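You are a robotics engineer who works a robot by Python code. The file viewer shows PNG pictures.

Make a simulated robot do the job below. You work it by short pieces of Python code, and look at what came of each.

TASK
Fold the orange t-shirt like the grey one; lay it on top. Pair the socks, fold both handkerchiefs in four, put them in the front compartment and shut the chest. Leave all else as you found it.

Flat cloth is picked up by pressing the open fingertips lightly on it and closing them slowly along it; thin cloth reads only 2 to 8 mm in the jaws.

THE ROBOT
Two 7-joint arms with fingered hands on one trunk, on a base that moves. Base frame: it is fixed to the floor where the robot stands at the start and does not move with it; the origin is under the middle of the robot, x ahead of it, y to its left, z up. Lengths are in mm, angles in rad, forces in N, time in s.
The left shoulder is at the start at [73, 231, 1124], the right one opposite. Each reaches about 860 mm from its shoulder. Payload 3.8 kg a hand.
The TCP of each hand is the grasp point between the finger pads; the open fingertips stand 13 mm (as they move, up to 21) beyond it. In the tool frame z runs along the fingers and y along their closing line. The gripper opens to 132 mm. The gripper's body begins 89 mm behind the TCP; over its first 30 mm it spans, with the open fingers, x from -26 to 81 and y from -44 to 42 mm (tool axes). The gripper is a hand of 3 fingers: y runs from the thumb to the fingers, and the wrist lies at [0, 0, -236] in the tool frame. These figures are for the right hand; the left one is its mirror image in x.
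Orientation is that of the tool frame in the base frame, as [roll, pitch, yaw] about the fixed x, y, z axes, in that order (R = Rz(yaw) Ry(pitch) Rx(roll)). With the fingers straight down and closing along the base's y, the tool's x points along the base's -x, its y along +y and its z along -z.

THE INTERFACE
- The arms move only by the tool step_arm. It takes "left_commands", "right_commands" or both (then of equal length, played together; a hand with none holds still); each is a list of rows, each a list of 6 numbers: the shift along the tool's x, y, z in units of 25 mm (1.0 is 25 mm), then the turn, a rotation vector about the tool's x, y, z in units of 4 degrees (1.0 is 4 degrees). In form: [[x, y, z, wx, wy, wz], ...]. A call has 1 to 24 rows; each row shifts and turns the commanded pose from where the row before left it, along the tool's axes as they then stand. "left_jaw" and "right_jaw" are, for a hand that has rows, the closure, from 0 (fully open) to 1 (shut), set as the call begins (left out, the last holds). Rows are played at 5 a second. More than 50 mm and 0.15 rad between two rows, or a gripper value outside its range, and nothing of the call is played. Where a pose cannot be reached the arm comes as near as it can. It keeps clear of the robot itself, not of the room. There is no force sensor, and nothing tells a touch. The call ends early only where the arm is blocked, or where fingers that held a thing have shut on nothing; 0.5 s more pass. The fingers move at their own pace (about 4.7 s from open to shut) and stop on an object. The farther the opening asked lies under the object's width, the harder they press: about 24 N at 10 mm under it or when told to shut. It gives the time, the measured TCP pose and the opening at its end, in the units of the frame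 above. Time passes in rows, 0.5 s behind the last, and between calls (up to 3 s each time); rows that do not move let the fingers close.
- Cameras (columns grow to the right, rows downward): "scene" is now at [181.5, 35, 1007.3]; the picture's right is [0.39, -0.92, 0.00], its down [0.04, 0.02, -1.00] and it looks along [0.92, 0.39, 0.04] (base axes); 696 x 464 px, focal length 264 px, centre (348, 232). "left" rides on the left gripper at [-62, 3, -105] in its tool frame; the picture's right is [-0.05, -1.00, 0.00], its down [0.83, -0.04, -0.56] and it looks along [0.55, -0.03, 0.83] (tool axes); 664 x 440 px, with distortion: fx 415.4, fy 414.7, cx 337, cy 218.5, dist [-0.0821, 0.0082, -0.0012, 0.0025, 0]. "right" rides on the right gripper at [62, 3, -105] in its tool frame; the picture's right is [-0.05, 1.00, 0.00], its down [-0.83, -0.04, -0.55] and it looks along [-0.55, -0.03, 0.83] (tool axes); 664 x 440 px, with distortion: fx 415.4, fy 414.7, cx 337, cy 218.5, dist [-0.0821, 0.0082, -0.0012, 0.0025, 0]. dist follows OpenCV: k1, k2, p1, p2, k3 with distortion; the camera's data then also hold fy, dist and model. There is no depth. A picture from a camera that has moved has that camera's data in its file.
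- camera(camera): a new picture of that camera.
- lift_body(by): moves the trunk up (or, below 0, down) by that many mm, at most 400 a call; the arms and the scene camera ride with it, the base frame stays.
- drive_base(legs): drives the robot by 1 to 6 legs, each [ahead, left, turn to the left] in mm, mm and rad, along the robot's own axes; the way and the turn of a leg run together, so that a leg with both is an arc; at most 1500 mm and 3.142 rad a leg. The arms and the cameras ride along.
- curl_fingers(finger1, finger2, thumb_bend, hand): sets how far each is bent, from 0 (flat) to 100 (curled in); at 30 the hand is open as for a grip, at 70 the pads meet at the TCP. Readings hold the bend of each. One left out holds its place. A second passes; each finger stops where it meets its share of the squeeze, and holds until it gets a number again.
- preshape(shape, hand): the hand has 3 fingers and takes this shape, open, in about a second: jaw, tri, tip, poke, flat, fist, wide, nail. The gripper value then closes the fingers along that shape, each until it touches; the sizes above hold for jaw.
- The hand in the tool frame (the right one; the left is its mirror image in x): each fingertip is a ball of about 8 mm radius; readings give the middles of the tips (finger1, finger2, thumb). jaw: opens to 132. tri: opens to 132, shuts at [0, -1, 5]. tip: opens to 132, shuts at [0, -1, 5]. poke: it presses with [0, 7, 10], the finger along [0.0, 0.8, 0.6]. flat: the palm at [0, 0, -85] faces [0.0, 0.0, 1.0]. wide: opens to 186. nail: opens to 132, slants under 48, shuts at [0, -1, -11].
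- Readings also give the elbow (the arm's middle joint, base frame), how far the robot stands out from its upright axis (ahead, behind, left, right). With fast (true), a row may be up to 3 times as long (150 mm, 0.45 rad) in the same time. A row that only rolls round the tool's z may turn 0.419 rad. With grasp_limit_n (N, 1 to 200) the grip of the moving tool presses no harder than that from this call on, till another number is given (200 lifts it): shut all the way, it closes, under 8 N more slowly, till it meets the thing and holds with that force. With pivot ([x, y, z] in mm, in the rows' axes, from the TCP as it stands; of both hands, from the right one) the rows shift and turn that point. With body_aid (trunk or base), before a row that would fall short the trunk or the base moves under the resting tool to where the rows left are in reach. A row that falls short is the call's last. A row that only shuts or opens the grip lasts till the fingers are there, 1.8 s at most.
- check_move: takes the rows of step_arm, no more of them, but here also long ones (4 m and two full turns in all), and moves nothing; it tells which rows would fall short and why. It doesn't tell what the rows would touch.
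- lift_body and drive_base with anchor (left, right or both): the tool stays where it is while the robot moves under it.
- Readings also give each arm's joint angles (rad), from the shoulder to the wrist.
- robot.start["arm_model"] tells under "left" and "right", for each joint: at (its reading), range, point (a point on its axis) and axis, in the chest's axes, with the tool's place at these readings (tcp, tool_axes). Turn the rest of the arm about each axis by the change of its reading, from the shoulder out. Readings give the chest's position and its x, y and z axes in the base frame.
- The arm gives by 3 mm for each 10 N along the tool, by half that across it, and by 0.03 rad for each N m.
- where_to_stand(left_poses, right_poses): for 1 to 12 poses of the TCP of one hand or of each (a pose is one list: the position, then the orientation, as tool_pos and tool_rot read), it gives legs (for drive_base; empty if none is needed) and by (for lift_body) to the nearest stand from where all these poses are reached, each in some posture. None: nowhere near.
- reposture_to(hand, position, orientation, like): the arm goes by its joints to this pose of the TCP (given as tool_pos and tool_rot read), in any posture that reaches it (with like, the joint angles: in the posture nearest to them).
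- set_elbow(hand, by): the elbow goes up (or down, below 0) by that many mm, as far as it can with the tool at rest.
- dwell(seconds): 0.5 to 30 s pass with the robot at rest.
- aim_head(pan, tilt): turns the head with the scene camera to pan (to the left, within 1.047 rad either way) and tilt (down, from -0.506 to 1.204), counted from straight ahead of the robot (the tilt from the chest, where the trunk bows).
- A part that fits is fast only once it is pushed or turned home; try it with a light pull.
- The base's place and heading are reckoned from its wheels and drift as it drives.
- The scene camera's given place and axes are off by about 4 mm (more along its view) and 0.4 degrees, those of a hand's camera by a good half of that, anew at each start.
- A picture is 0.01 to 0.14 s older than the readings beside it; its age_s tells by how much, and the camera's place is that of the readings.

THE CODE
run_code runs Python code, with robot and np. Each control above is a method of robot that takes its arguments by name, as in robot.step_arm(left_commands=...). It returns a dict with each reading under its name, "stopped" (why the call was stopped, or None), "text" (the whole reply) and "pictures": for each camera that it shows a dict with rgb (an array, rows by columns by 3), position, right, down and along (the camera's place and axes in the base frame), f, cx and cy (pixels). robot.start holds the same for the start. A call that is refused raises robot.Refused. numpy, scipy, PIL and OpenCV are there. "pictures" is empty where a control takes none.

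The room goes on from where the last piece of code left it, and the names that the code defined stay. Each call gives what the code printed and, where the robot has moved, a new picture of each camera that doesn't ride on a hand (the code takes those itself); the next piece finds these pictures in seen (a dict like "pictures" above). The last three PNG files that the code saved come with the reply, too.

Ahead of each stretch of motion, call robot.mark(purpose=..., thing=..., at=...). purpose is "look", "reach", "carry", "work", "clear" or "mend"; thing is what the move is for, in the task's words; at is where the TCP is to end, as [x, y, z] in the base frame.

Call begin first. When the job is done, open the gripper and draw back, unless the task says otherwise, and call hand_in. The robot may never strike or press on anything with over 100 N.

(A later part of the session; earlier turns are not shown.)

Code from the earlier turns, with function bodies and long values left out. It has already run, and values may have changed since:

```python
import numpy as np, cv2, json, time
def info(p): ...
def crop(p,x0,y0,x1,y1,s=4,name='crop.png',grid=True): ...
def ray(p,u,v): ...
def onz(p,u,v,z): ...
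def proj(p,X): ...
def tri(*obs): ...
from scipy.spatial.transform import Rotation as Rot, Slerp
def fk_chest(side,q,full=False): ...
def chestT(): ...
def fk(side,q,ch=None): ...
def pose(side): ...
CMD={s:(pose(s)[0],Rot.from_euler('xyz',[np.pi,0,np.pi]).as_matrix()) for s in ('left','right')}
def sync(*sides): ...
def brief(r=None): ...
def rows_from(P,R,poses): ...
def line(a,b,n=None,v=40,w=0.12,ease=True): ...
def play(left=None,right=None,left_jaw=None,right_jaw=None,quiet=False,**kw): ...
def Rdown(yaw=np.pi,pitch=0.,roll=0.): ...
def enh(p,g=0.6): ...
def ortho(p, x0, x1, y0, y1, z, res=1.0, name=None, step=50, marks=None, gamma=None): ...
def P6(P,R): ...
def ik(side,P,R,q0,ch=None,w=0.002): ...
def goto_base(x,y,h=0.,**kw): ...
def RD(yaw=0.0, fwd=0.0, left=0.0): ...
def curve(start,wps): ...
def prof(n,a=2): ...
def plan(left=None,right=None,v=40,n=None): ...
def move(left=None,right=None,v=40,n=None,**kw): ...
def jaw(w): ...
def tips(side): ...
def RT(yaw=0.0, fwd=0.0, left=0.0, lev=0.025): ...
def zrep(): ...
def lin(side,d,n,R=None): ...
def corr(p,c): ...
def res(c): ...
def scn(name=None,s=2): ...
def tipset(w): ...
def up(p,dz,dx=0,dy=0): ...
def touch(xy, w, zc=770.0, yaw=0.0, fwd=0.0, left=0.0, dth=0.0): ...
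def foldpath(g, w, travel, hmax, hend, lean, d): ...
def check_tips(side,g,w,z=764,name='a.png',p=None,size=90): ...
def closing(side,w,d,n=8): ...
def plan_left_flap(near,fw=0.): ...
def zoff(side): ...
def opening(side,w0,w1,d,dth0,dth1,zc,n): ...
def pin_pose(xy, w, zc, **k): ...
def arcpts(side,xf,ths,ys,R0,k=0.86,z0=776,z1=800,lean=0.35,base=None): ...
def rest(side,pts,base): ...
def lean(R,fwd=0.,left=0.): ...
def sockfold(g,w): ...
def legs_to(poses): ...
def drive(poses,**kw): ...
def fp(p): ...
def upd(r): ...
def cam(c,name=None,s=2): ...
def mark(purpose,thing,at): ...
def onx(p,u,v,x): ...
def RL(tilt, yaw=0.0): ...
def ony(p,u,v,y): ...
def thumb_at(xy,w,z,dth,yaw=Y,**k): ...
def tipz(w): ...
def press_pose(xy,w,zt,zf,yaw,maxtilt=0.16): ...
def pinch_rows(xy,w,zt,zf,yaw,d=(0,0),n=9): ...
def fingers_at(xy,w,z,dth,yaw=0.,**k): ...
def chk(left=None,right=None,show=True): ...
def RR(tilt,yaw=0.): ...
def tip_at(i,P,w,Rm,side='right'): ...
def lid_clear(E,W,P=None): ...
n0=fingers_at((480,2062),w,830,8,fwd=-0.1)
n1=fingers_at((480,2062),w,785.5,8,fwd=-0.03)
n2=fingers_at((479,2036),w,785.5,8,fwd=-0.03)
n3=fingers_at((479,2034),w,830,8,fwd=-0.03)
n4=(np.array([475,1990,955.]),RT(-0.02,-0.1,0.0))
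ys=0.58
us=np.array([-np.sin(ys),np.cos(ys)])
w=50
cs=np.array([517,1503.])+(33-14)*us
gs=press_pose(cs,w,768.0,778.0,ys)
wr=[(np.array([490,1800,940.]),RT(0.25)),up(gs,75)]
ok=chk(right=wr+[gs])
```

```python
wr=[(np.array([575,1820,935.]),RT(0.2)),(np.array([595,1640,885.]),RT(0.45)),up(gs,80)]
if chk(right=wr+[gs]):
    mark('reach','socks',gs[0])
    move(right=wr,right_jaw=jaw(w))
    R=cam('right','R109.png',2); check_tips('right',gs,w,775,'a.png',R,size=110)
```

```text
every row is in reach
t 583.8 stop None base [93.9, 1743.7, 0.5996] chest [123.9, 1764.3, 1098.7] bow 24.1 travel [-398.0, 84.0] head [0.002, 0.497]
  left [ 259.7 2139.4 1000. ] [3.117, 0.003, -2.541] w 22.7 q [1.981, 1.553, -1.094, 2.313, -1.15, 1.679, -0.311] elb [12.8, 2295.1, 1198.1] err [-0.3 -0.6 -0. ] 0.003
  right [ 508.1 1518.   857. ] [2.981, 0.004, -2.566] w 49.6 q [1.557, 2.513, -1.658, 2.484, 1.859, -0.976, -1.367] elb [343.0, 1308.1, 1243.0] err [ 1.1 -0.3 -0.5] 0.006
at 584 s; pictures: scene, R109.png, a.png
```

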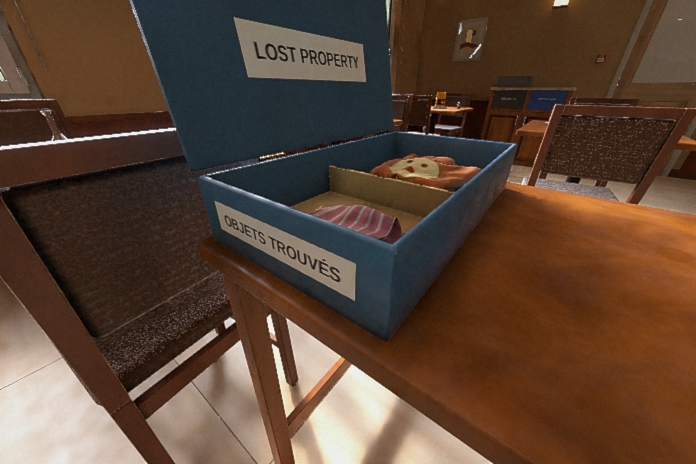

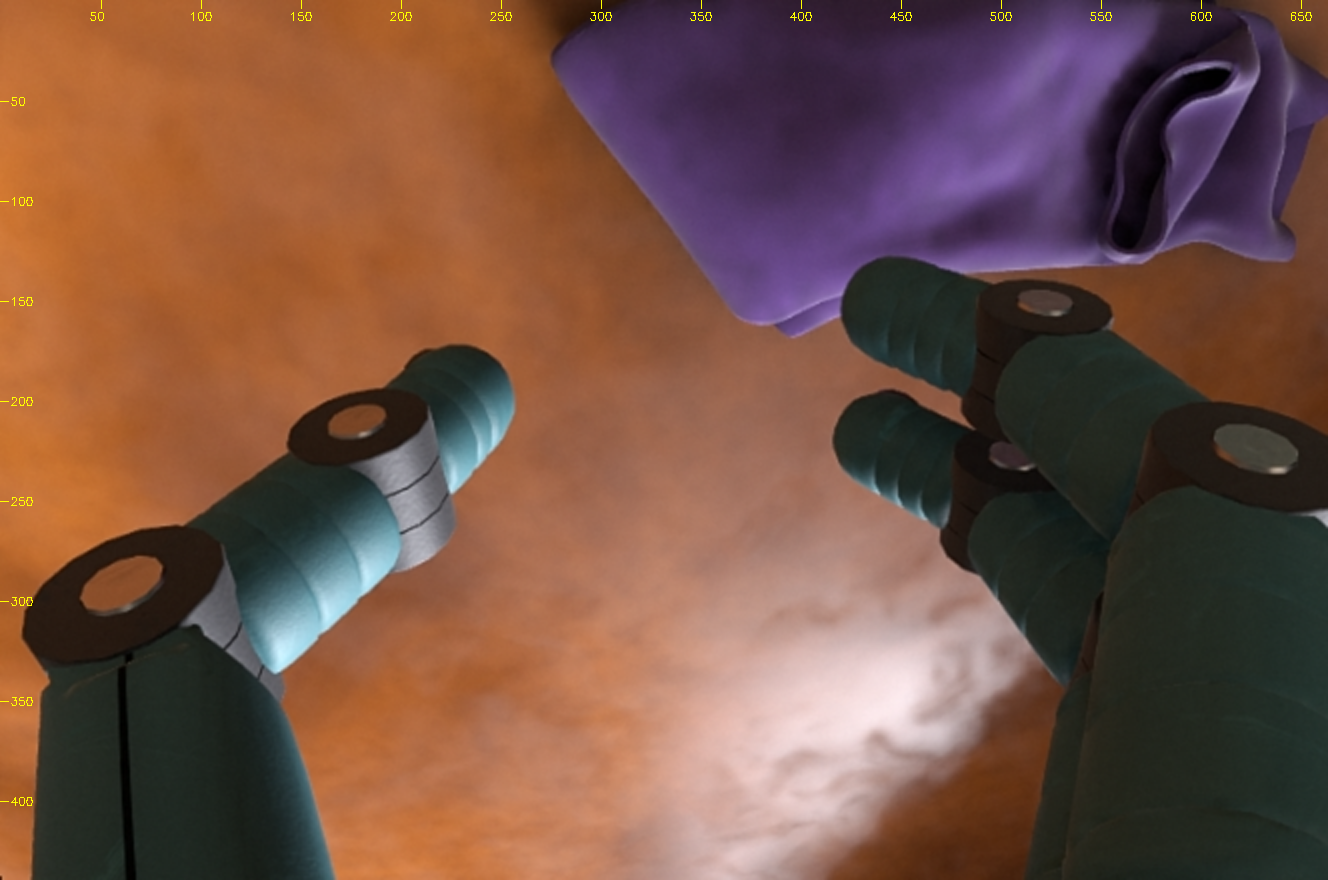

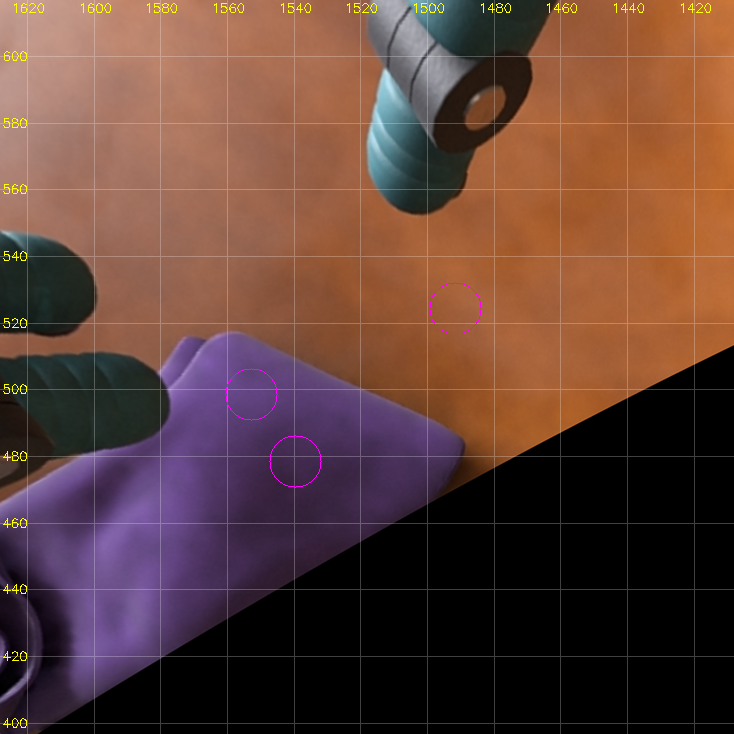

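```python
ys=0.82; us=np.array([-np.sin(ys),np.cos(ys)])
cs=np.array([500,1524.])+18*us
gs=press_pose(cs,w,768.5,777.0,ys)
pr=pinch_rows(cs,w,768.5,775.0,ys,d=us*0.5,n=12)
lift=[(pr[-1][0]+np.array([8,5,45.]),RT(ys,0,0.1))]
if chk(right=[up(gs,40),gs,pr[5],pr[-1]]+lift):
    mark('reach','socks',gs[0])
    move(right=[up(gs,40),gs],v=16); print(zoff('right'),tips('right'))
```

```text
right hand would fall short: row 1, 5 (row 1: joint 2, 4 at its end (1 is at the shoulder); short by 9.0 mm and 0.052 rad; the last pose is in reach with the trunk moved by 50.0 mm; with body_aid the robot looks for a place from which the rows are in reach)
at 584 s; pictures: scene
```

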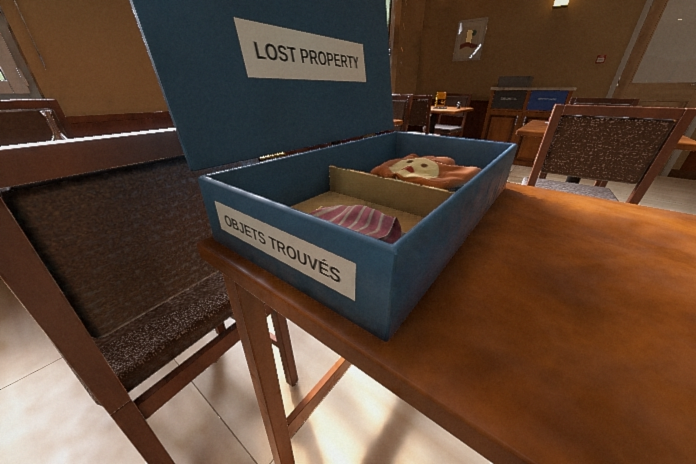

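```python
def sock_pose(c,w,zt,tilt,side=0.0):
    Rm=Rot.from_euler('z',ys).as_matrix()@RD(0,side,tilt); t=tipz(w)[2]
    W=np.array([Rm@x for x in tipz(w)]); cc=(W[:2].mean(0)+W[2])/2
    return (np.array([c[0]-cc[0],c[1]-cc[1],zt-W[2][2]]),Rm)
for tilt,side in ((0.2,-0.08),(0.25,-0.08),(0.3,0.0)):
    gs=sock_pose(cs,w,768.5,tilt,side); pe=sock_pose(cs+us*12,8,768.5,tilt+0.05,side)
    lift=[(pe[0]+np.array([22,5,50.]),pe[1]),(np.array([560,1570,920.]),RT(0.6,-0.1,0.1)),(np.array([600,1650,1060.]),RT(0.3))]
    print(tilt,side,[ (gs[0]+gs[1]@t)[2].round(1) for t in tipz(w)],chk(right=[up(gs,40,8,-5),gs,pe]+lift))
```

```text
every row is in reach
0.2 -0.08 [np.float64(781.1), np.float64(779.2), np.float64(768.5)] True
every row is in reach
0.25 -0.08 [np.float64(784.3), np.float64(782.4), np.float64(768.5)] True
every row is in reach
0.3 0.0 [np.float64(786.6), np.float64(786.6), np.float64(768.5)] True
at 584 s; pictures: scene
```

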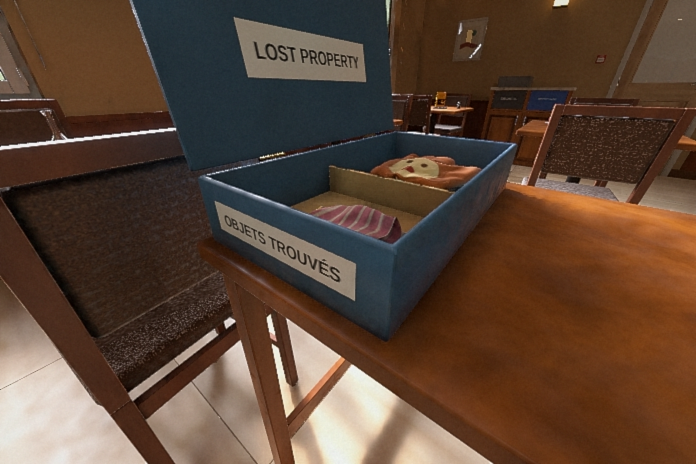

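```python
tilt,side=0.2,-0.08
gs=sock_pose(cs,w,768.5,tilt,side)
mark('reach','socks',gs[0])
move(right=[up(gs,40,8,-5),gs],v=16,quiet=True); z0=zoff('right'); print(z0,tips('right'))
pr=[]
for i in range(1,13):
    wi=max(w-5.6*i,6); pr.append(sock_pose(cs+us*(w-wi)*0.25,wi,768.3,tilt+0.05*min(1,i/8),side))
play(right=pr,right_jaw=1.0); print(zoff('right'),tips('right'))
mark('carry','socks',[615,2100,800])
lift=[(CMD['right'][0]+np.array([22,5,55.]),CMD['right'][1])]
if chk(right=lift):
    move(right=lift,v=16)
    R=cam('right','R110.png',2)
```

```text
1.2387413593996826 [[ 456.7 1549.9  782.1]
 [ 473.6 1566.8  780.5]
 [ 512.3 1513.6  769.1]]
t 589.2 stop None base [93.9, 1743.7, 0.5996] chest [123.4, 1764.6, 1098.7] bow 24.1 travel [-398.0, 84.0] head [0.002, 0.497]
  left [ 259.3 2139.7 1000. ] [3.119, 0.003, -2.543] w 22.7 q [1.981, 1.553, -1.094, 2.313, -1.15, 1.679, -0.311] elb [12.8, 2295.1, 1198.1] err [-0.7 -0.3 -0. ] 0.004
  right [ 480.  1544.5  777.4] [2.884, -0.077, -2.315] w 7.0 q [1.431, 2.192, -1.787, 2.436, 1.714, -0.805, -1.421] elb [438.9, 1329.1, 1217.1] err [0.2 1.2 3. ] 0.008
2.962724947439483 [[ 463.1 1542.9  774.7]
 [ 476.6 1563.5  776.4]
 [ 485.1 1539.2  772.3]]
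every row is in reach
t 590.8 stop None base [93.9, 1743.6, 0.5996] chest [124.3, 1764.6, 1097.9] bow 24.2 travel [-398.0, 84.0] head [0.002, 0.497]
  left [ 259.8 2139.4 1000.2] [3.117, 0.003, -2.541] w 22.7 q [1.984, 1.553, -1.093, 2.313, -1.148, 1.682, -0.309] elb [12.9, 2294.9, 1197.1] err [-0.2 -0.6  0.2] 0.003
  right [ 503.4 1549.   829.5] [2.892, -0.077, -2.314] w 6.4 q [1.548, 2.283, -1.667, 2.416, 1.885, -1.018, -1.487] elb [413.8, 1320.0, 1222.9] err [1.6 0.7 0.1] 0.003
at 591 s; pictures: scene, R110.png
```

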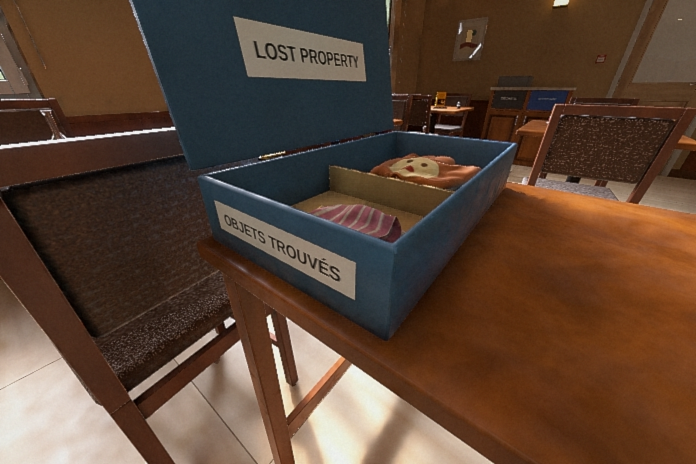

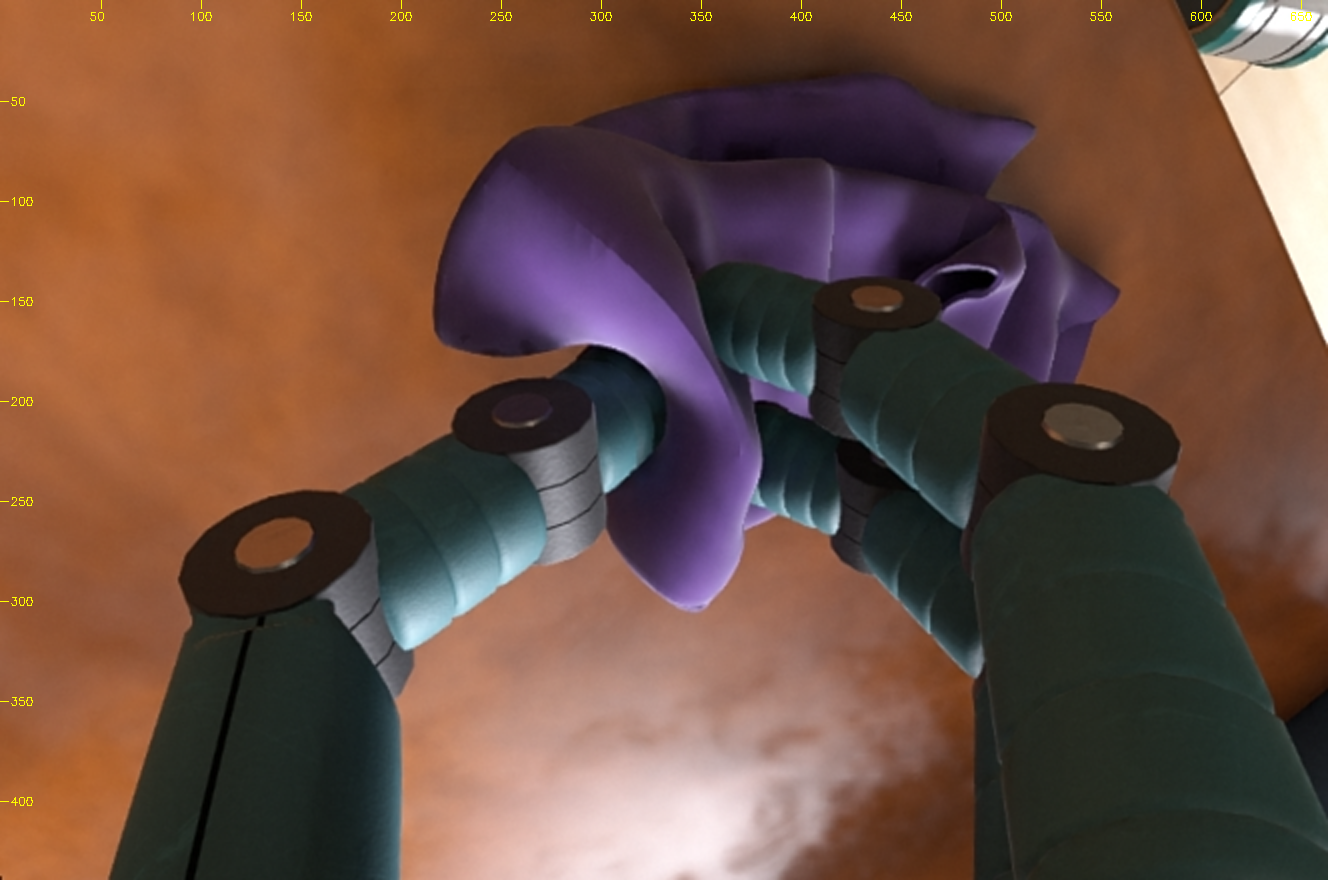

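```python
wr=[(np.array([545,1585,930.]),RT(0.6,-0.1,0.1)),(np.array([595,1700,1050.]),RT(0.3)),(np.array([610,1880,1075.]),RT(0.05,0.05))]
if chk(right=wr):
    move(right=wr,v=28)
    S=scn('S111.png'); R=cam('right','R111.png',1)
```

```text
every row is in reach
t 595.3 stop None base [93.9, 1743.6, 0.5996] chest [124.0, 1764.3, 1098.9] bow 24.1 travel [-398.0, 84.0] head [0.002, 0.497]
  left [ 259.8 2139.2 1000.1] [3.117, 0.003, -2.543] w 22.7 q [1.981, 1.552, -1.094, 2.313, -1.15, 1.679, -0.311] elb [13.0, 2295.1, 1198.0] err [-0.2 -0.8  0.1] 0.003
  right [ 610.6 1880.5 1075.3] [3.119, 0.052, -3.093] w 6.1 q [2.183, 1.176, -1.203, 1.682, 1.883, -1.817, 0.03] elb [597.9, 1589.1, 1221.7] err [0.6 0.5 0.3] 0.002
at 596 s; pictures: scene, S111.png, R111.png
```

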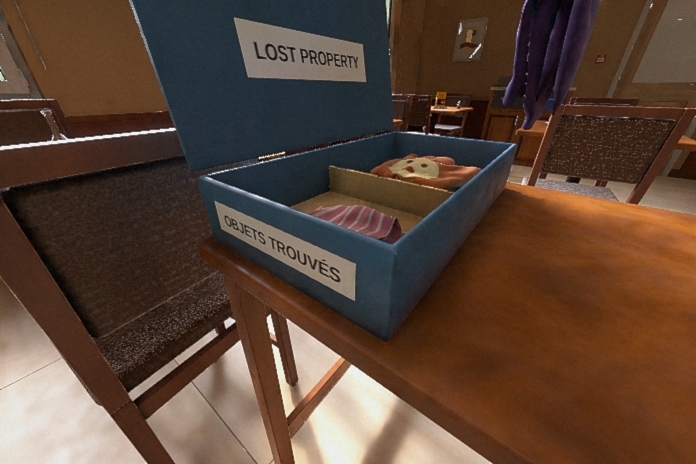

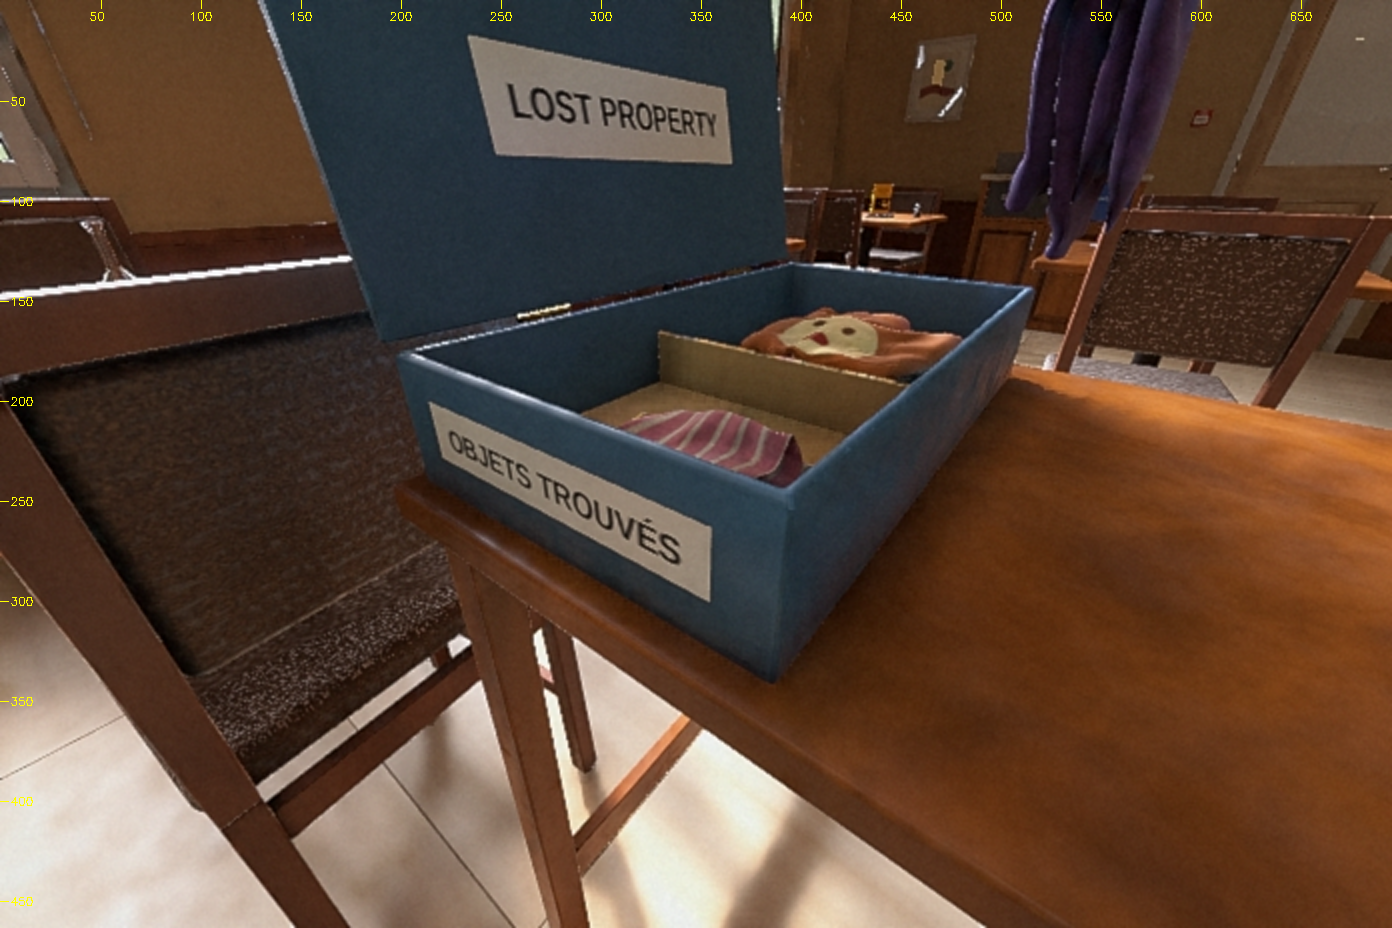

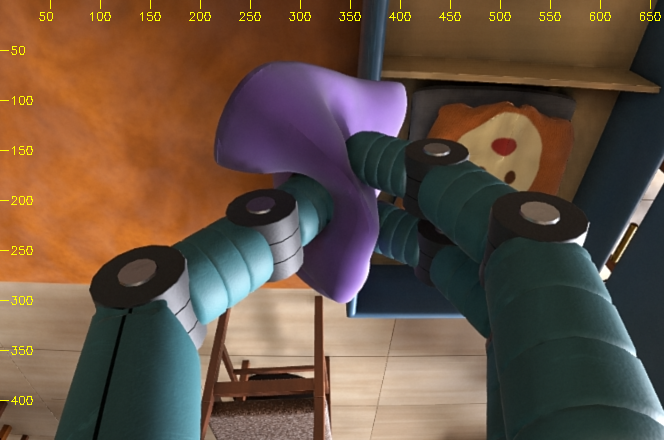

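```python
for x in (580,600,620): print(onx(S,527,128,x),onx(S,505,104,x),onx(S,556,112,x))
def RS(l,f=0.0): return RT(0.0,f,l)
path=[(608,2020,1060.,0.1,0.1),(606,2140,1010.,0.25,0.15),(606,2155,962.,0.3,0.15),(606,2135,942.,0.3,0.15),(606,2095,920.,0.3,0.1),(606,2050,878.,0.2,0.08),(606,2012,830.,0.05,0.05),(606,1995,800.,-0.1,0.05)]
wr=[(np.array([x,y,z]),RS(l,f)) for x,y,z,l,f in path]
print(chk(right=wr))
```

```text
[ 580.  1873.6  921.7] [ 580.  1897.5  941.4] [ 580.  1855.6  936.4]
[ 600.  1874.5  919.7] [ 600.  1899.9  940.6] [ 600.  1855.4  935.3]
[ 620.  1875.4  917.7] [ 620.  1902.3  939.9] [ 620.  1855.2  934.2]
every row is in reach
True
at 597 s; pictures: scene
```

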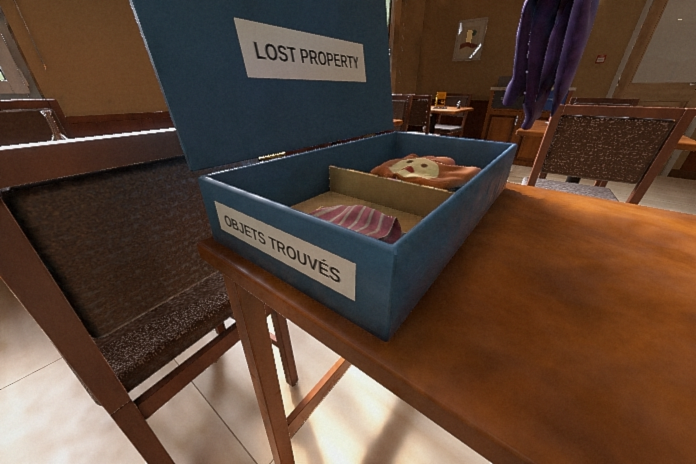

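```python
path=[(608,2020,1050.,0.1,0.1),(606,2125,990.,0.22,0.12),(605,2148,945.,0.28,0.12),(605,2134,917.,0.3,0.12),(605,2095,895.,0.3,0.1),(605,2052,858.,0.2,0.08),(605,2020,820.,0.08,0.05),(605,2006,798.,-0.02,0.05)]
wr=[(np.array([x,y,z]),RS(l,f)) for x,y,z,l,f in path]
if chk(right=wr):
    mark('carry','socks',wr[-1][0])
    move(right=wr[:3],v=28,quiet=True)
    S=scn(); crop(S,250,60,540,280,4,'a.png')
```

```text
every row is in reach
at 600 s; pictures: scene, a.png
```

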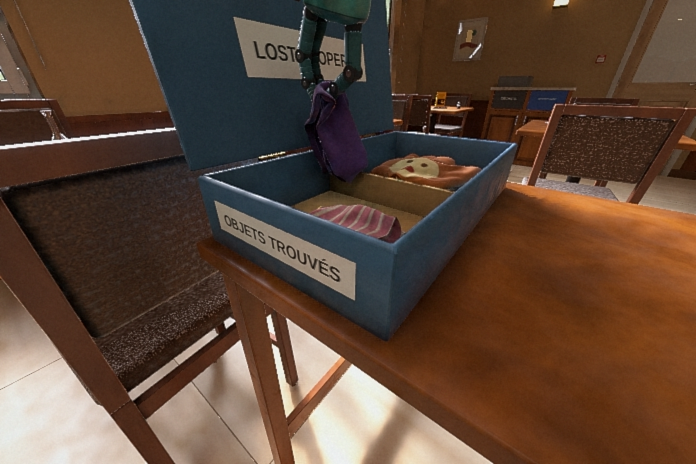

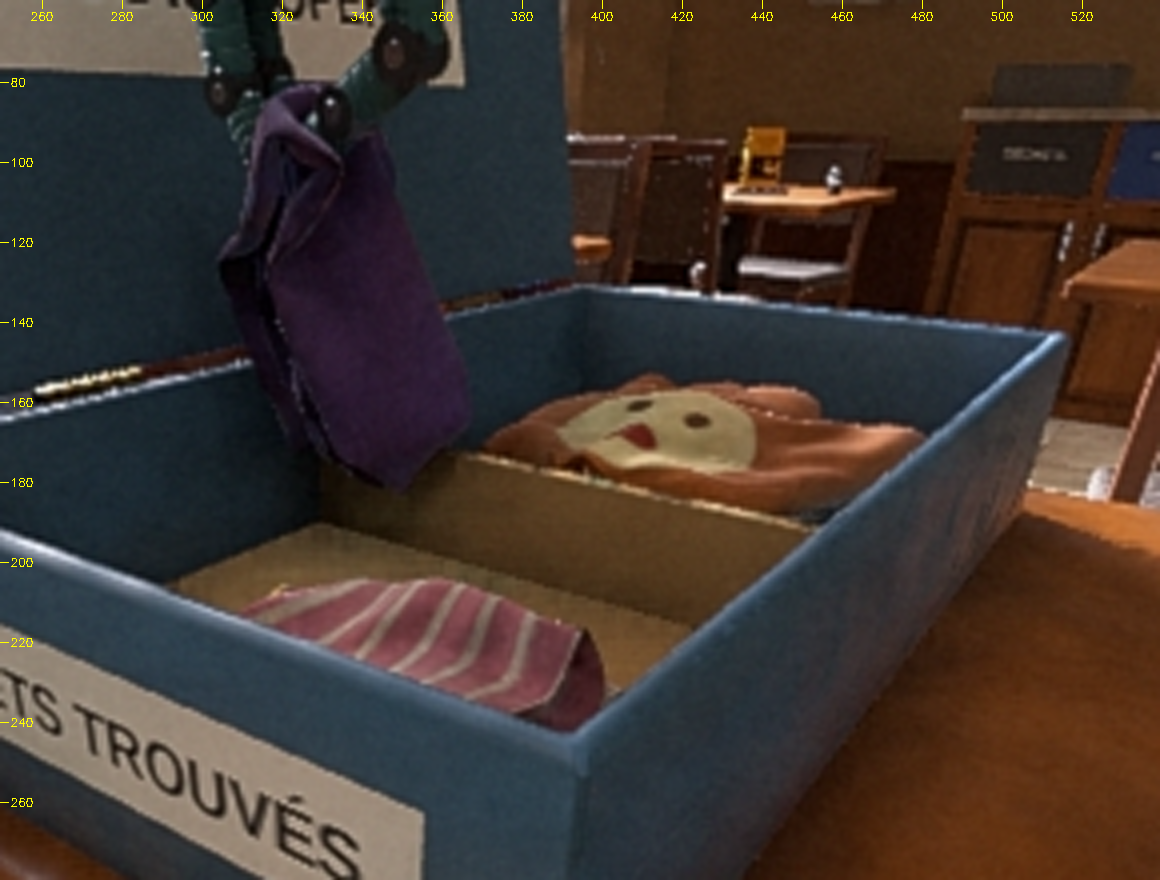

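```python
for y in (2110,2125,2140): print(ony(S,367,165,y),ony(S,350,182,y),ony(S,325,170,y+30),ony(S,305,125,y+30))
R=cam('right','R112.png',1); L=cam('left','L112.png',1); print(pose('right')[0])
```

```text
[ 683.4 2110.   828.8] [ 628.5 2110.   810.5] [ 598.3 2140.   833.2] [ 557.7 2140.   906.7]
[ 708.5 2125.   821.4] [ 650.4 2125.   802. ] [ 616.2 2155.   826.9] [ 573.4 2155.   904.2]
[ 733.6 2140.   813.9] [ 672.2 2140.   793.5] [ 634.1 2170.   820.5] [ 589.1 2170.   901.8]
[ 606.  2147.8  945.3]
at 600 s; pictures: R112.png, L112.png
```

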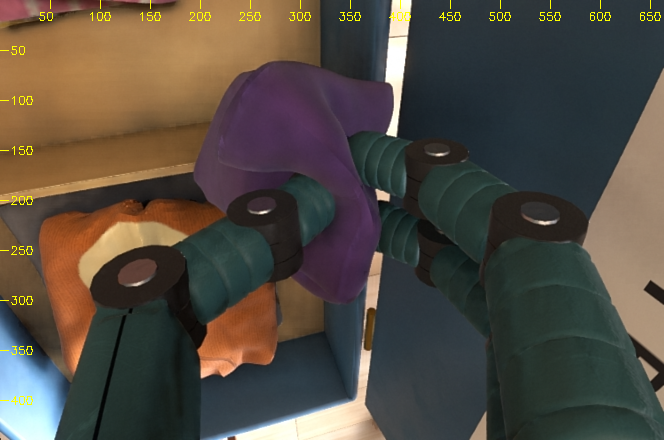

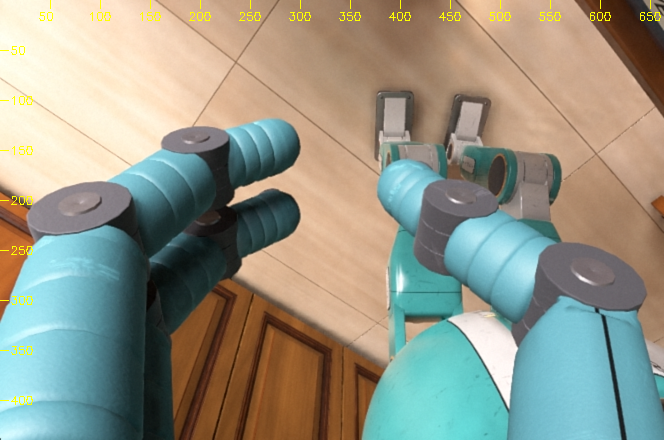

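```python
path=[(592,2150,965.,0.25,0.05),(572,2152,950.,0.28,-0.08)]
wr=[(np.array([x,y,z]),RS(l,f)) for x,y,z,l,f in path]
if chk(right=wr):
    mark('carry','socks',[600,2006,798])
    move(right=wr,v=12,quiet=True)
    S=scn(); crop(S,250,60,540,280,4,'a.png'); R=cam('right','R113.png',1)
```

```text
every row is in reach
at 603 s; pictures: scene, a.png, R113.png
```

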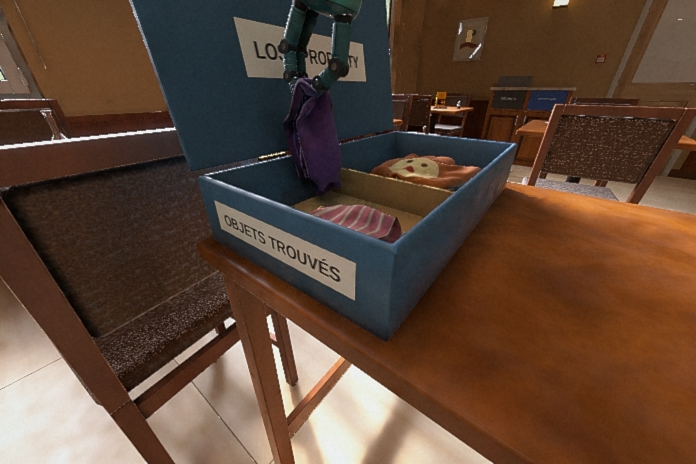

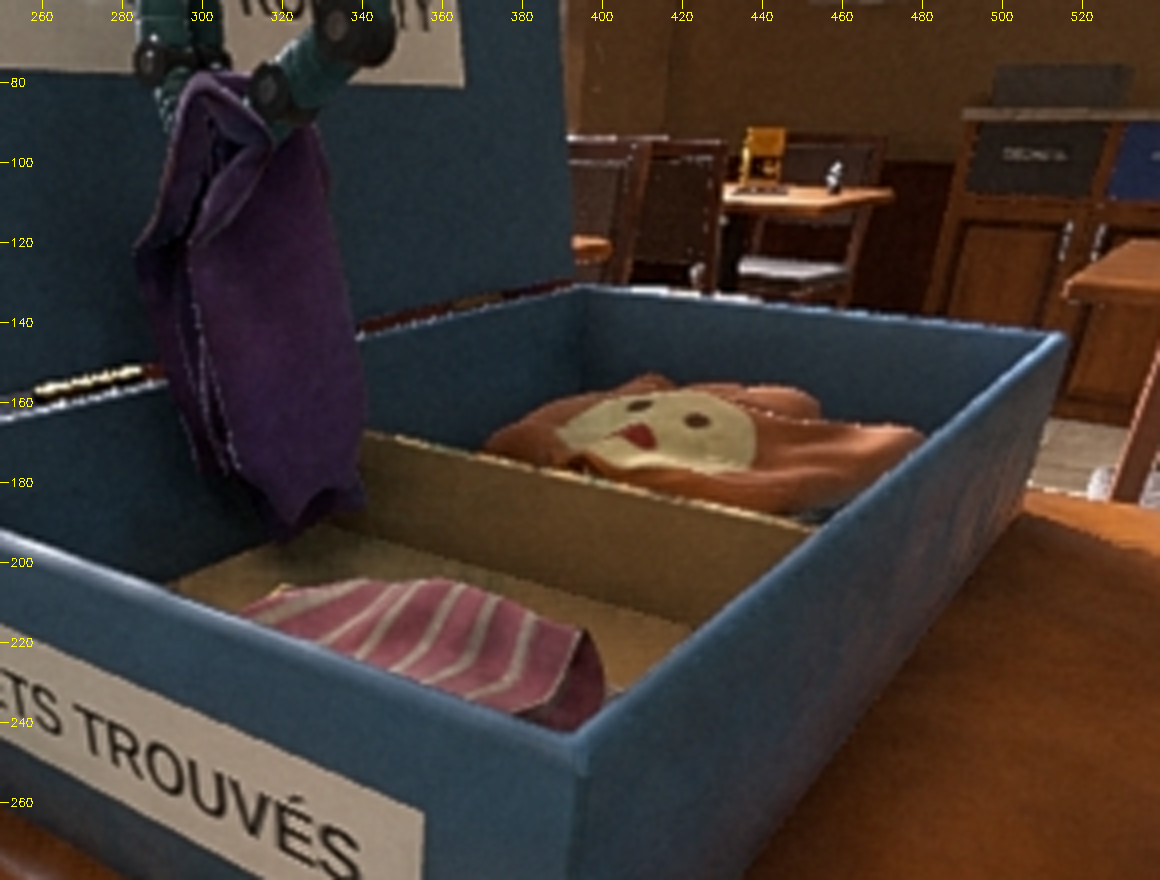

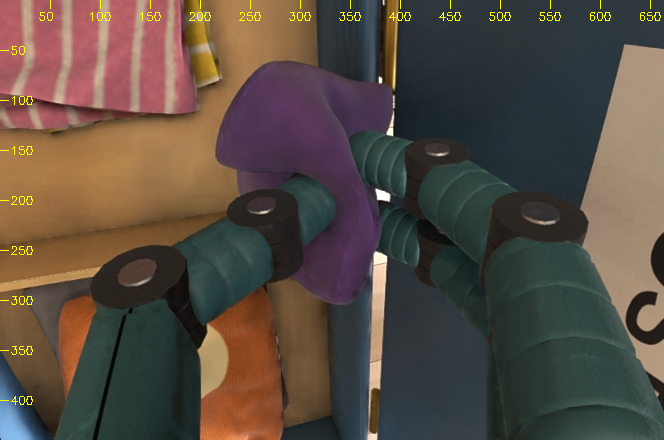

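```python
print(ony(S,320,195,2145),ony(S,340,185,2145),ony(S,308,177,2145))
path=[(586,2152,930.,0.3,-0.08),(594,2136,912.,0.3,-0.08),(602,2097,890.,0.3,-0.05),(608,2054,855.,0.2,0.0),(611,2022,820.,0.08,0.03),(612,2008,798.,-0.02,0.03)]
wr=[(np.array([x,y,z]),RT(0.12,f,l)) for x,y,z,l,f in path]
if chk(right=wr):
    mark('carry','socks',wr[-1][0])
    move(right=wr,v=16)
    S=scn(); crop(S,250,60,540,280,4,'a.png'); R=cam('right','R114.png',2)
```

```text
[ 588.5 2145.   791.1] [ 646.4 2145.   793.4] [ 561.9 2145.   829.2]
every row is in reach
t 607.3 stop None base [93.9, 1743.6, 0.5996] chest [124.3, 1764.5, 1097.4] bow 24.2 travel [-398.0, 84.0] head [0.002, 0.497]
  left [ 259.8 2139.3 1000. ] [3.117, 0.003, -2.543] w 22.7 q [1.986, 1.553, -1.091, 2.311, -1.147, 1.682, -0.309] elb [13.1, 2295.0, 1197.1] err [-0.2 -0.7 -0. ] 0.003
  right [ 612.8 2007.8  797.9] [3.138, 0.031, -3.018] w 5.8 q [1.843, 0.723, -1.426, 1.367, 1.538, -1.388, -0.045] elb [597.0, 1712.0, 1086.9] err [ 0.8 -0.2 -0.1] 0.006
at 607 s; pictures: scene, a.png, R114.png
```

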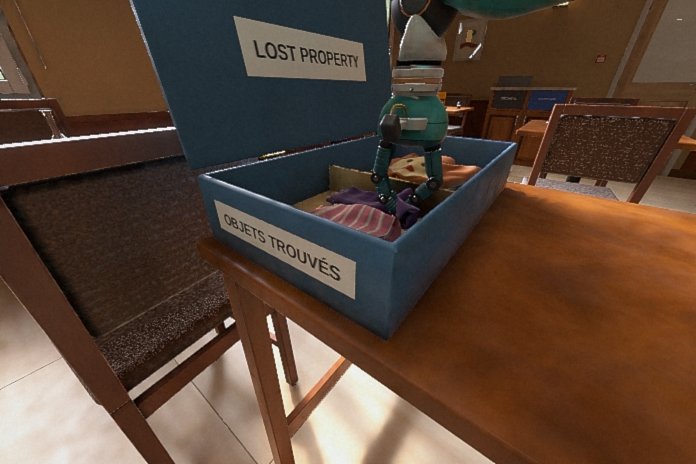

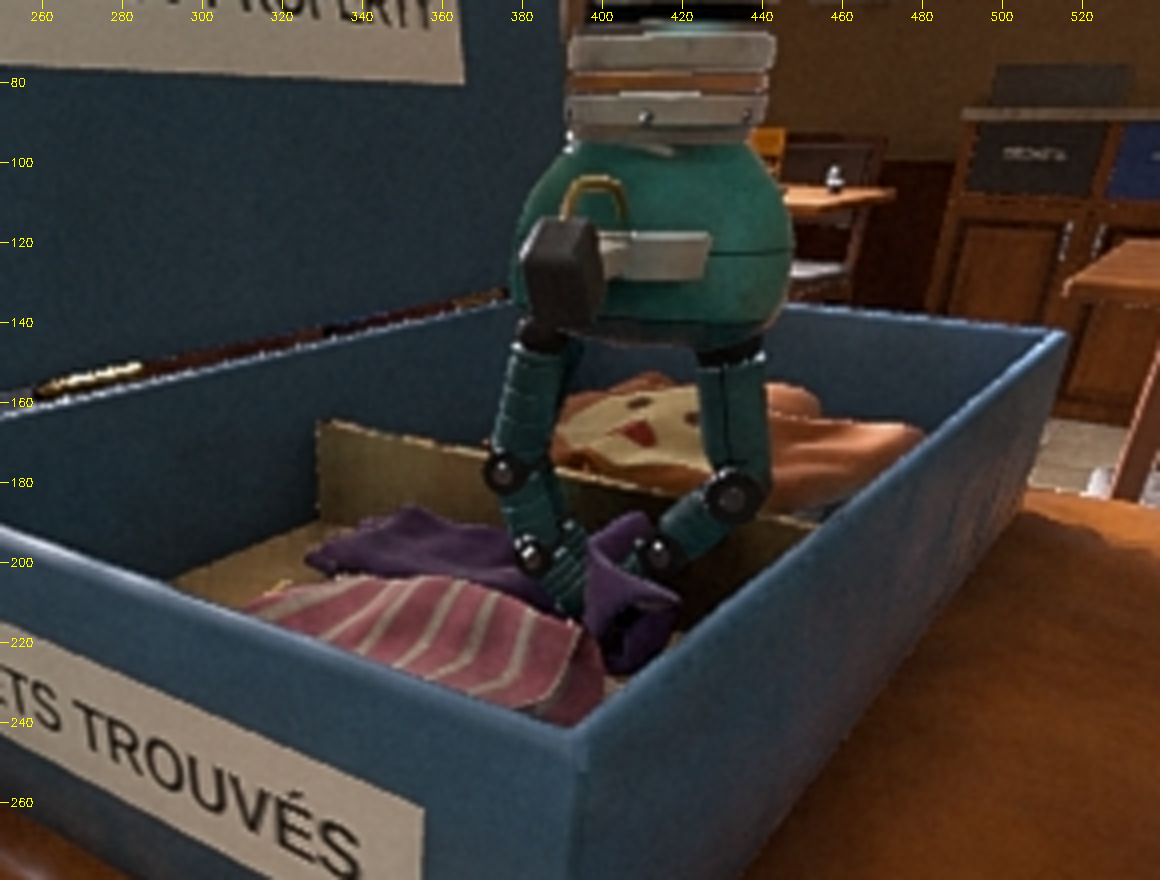

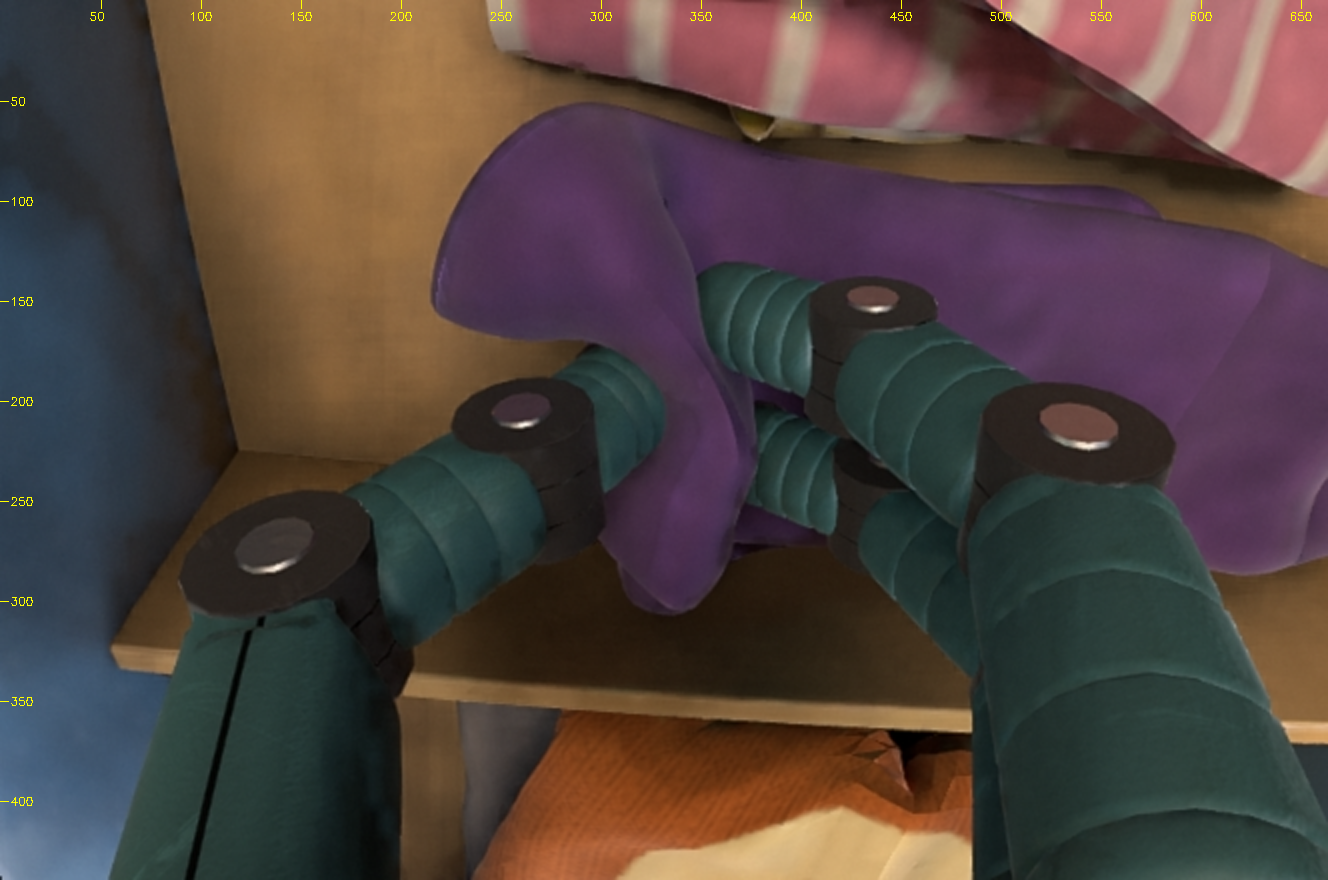

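```python
w=42
r1=(np.array([612,1998,799.]),RT(0.12,0.03,-0.15)); r2=(np.array([610,1994,850.]),RT(0.1,0.0,-0.12)); r3=(np.array([520,2030,1000.]),RT(0.0,-0.05,0))
if chk(right=[r1,r2,r3]):
    mark('clear','socks',r3[0])
    play(right=line(CMD['right'],r1,n=7)+line(r1,r2,n=3)+line(r2,r3,n=6),right_jaw=jaw(w))
    S=scn(); crop(S,250,60,540,280,4,'a.png'); R=cam('right','R115.png',2); ortho(R,420,940,1890,2230,790,0.5,'b.png',step=50,gamma=0.8)
```

```text
every row is in reach
t 611.0 stop None base [93.8, 1743.6, 0.5996] chest [124.2, 1764.5, 1097.6] bow 24.2 travel [-398.0, 84.0] head [0.002, 0.497]
  left [ 259.8 2139.4 1000. ] [3.117, 0.003, -2.541] w 22.7 q [1.986, 1.553, -1.091, 2.311, -1.147, 1.682, -0.309] elb [13.1, 2295.0, 1197.1] err [-0.2 -0.6 -0. ] 0.003
  right [ 520.6 2030.  1000.3] [3.121, -0.049, -3.14] w 41.9 q [2.149, 0.714, -1.251, 1.44, 1.829, -1.682, 0.257] elb [578.1, 1734.0, 1187.0] err [0.6 0.  0.3] 0.005
at 611 s; pictures: scene, a.png, R115.png, b.png
```

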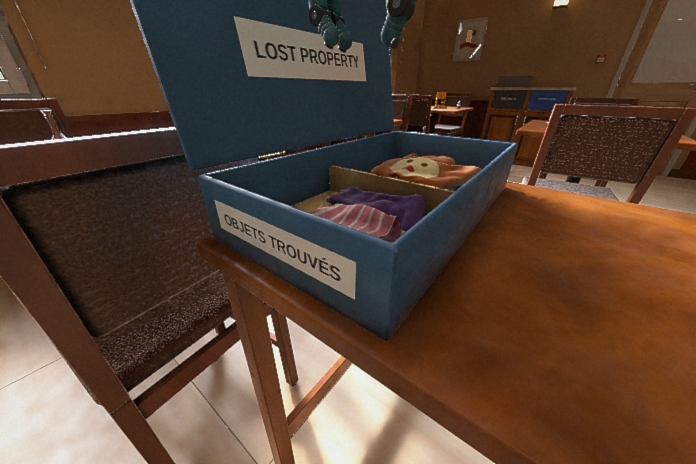

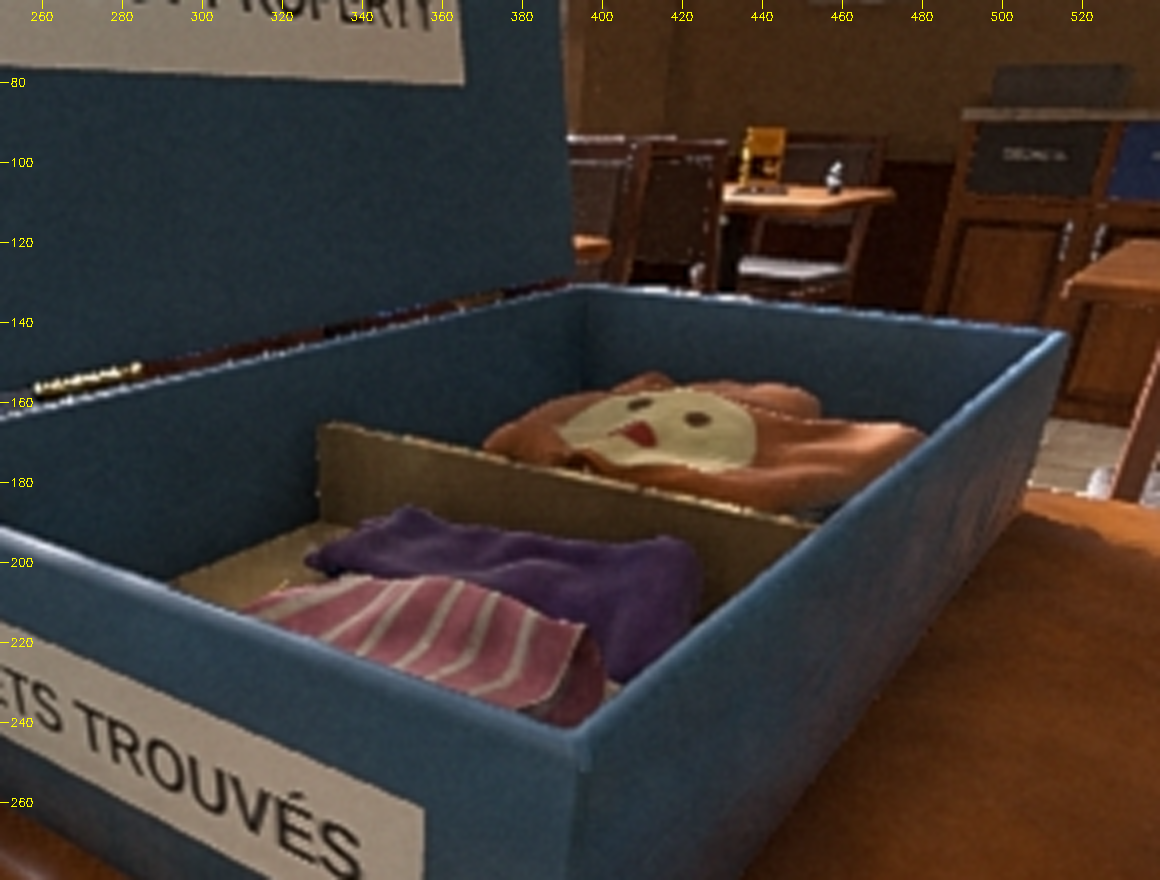

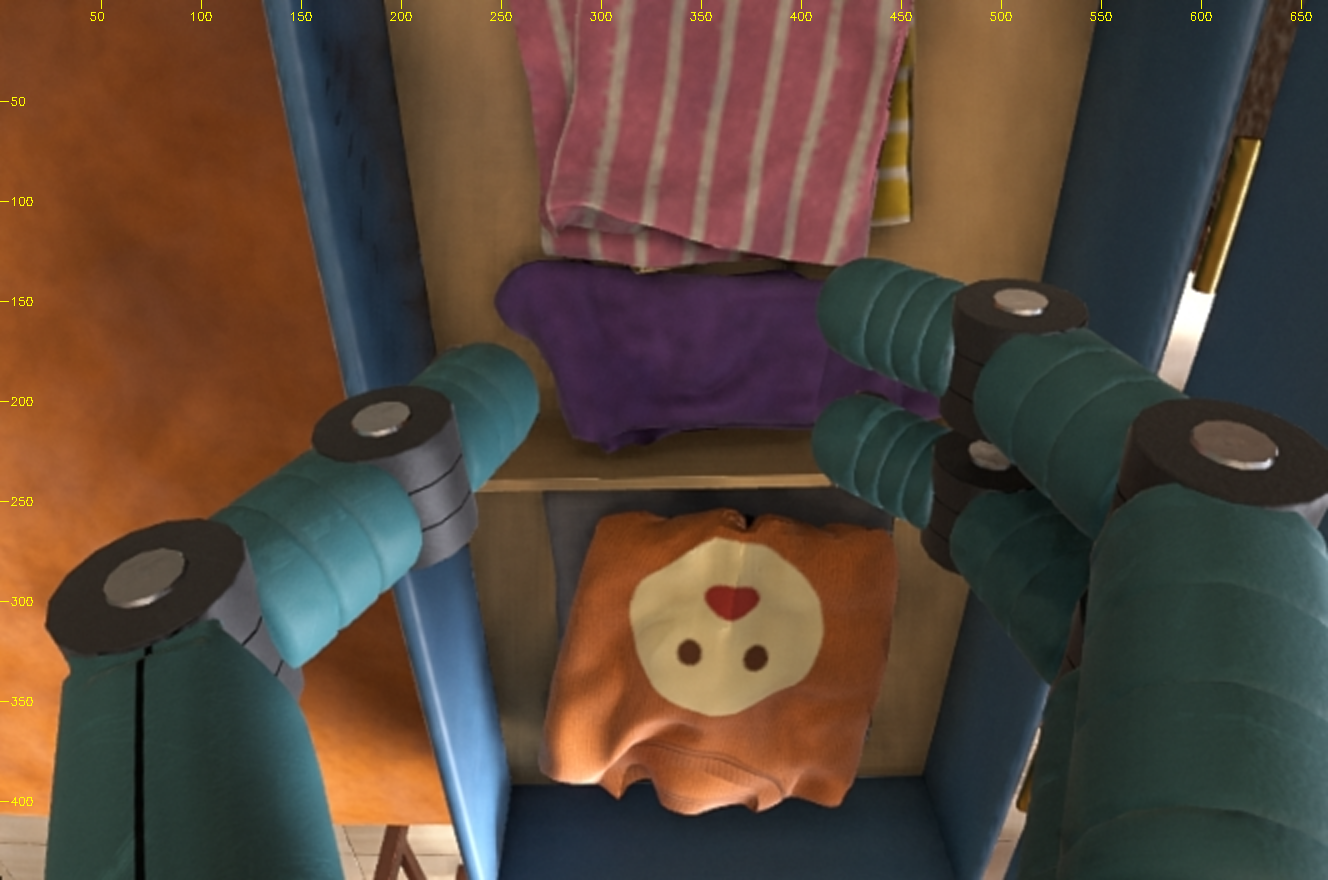

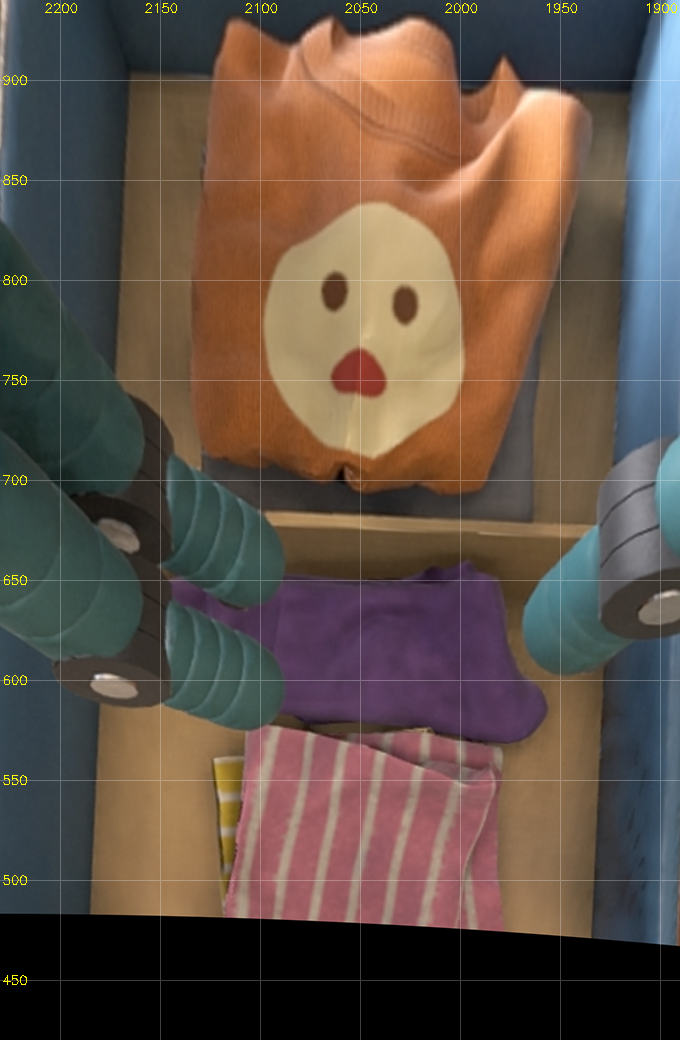

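```python
S115=S
print('hinge near',tri((S,258,157.5),(R,623,70)),tri((S,285,152.5),(R,602,146)),' far',tri((S,374,134),(R,512,403)))
mark('look','chest lid',[520,2030,1000])
upd(robot.aim_head(pan=0.15,tilt=-0.05)); S=scn('S116.png')
```

```text
hinge near (array([ 518.9, 2205.8,  858.3]), [0.2, 0.2]) (array([ 569.6, 2203.9,  857.8]), [2.1, 2.1])  far (array([ 846. , 2192.9,  856.1]), [1.5, 1.5])
at 612 s; pictures: scene, S116.png
```

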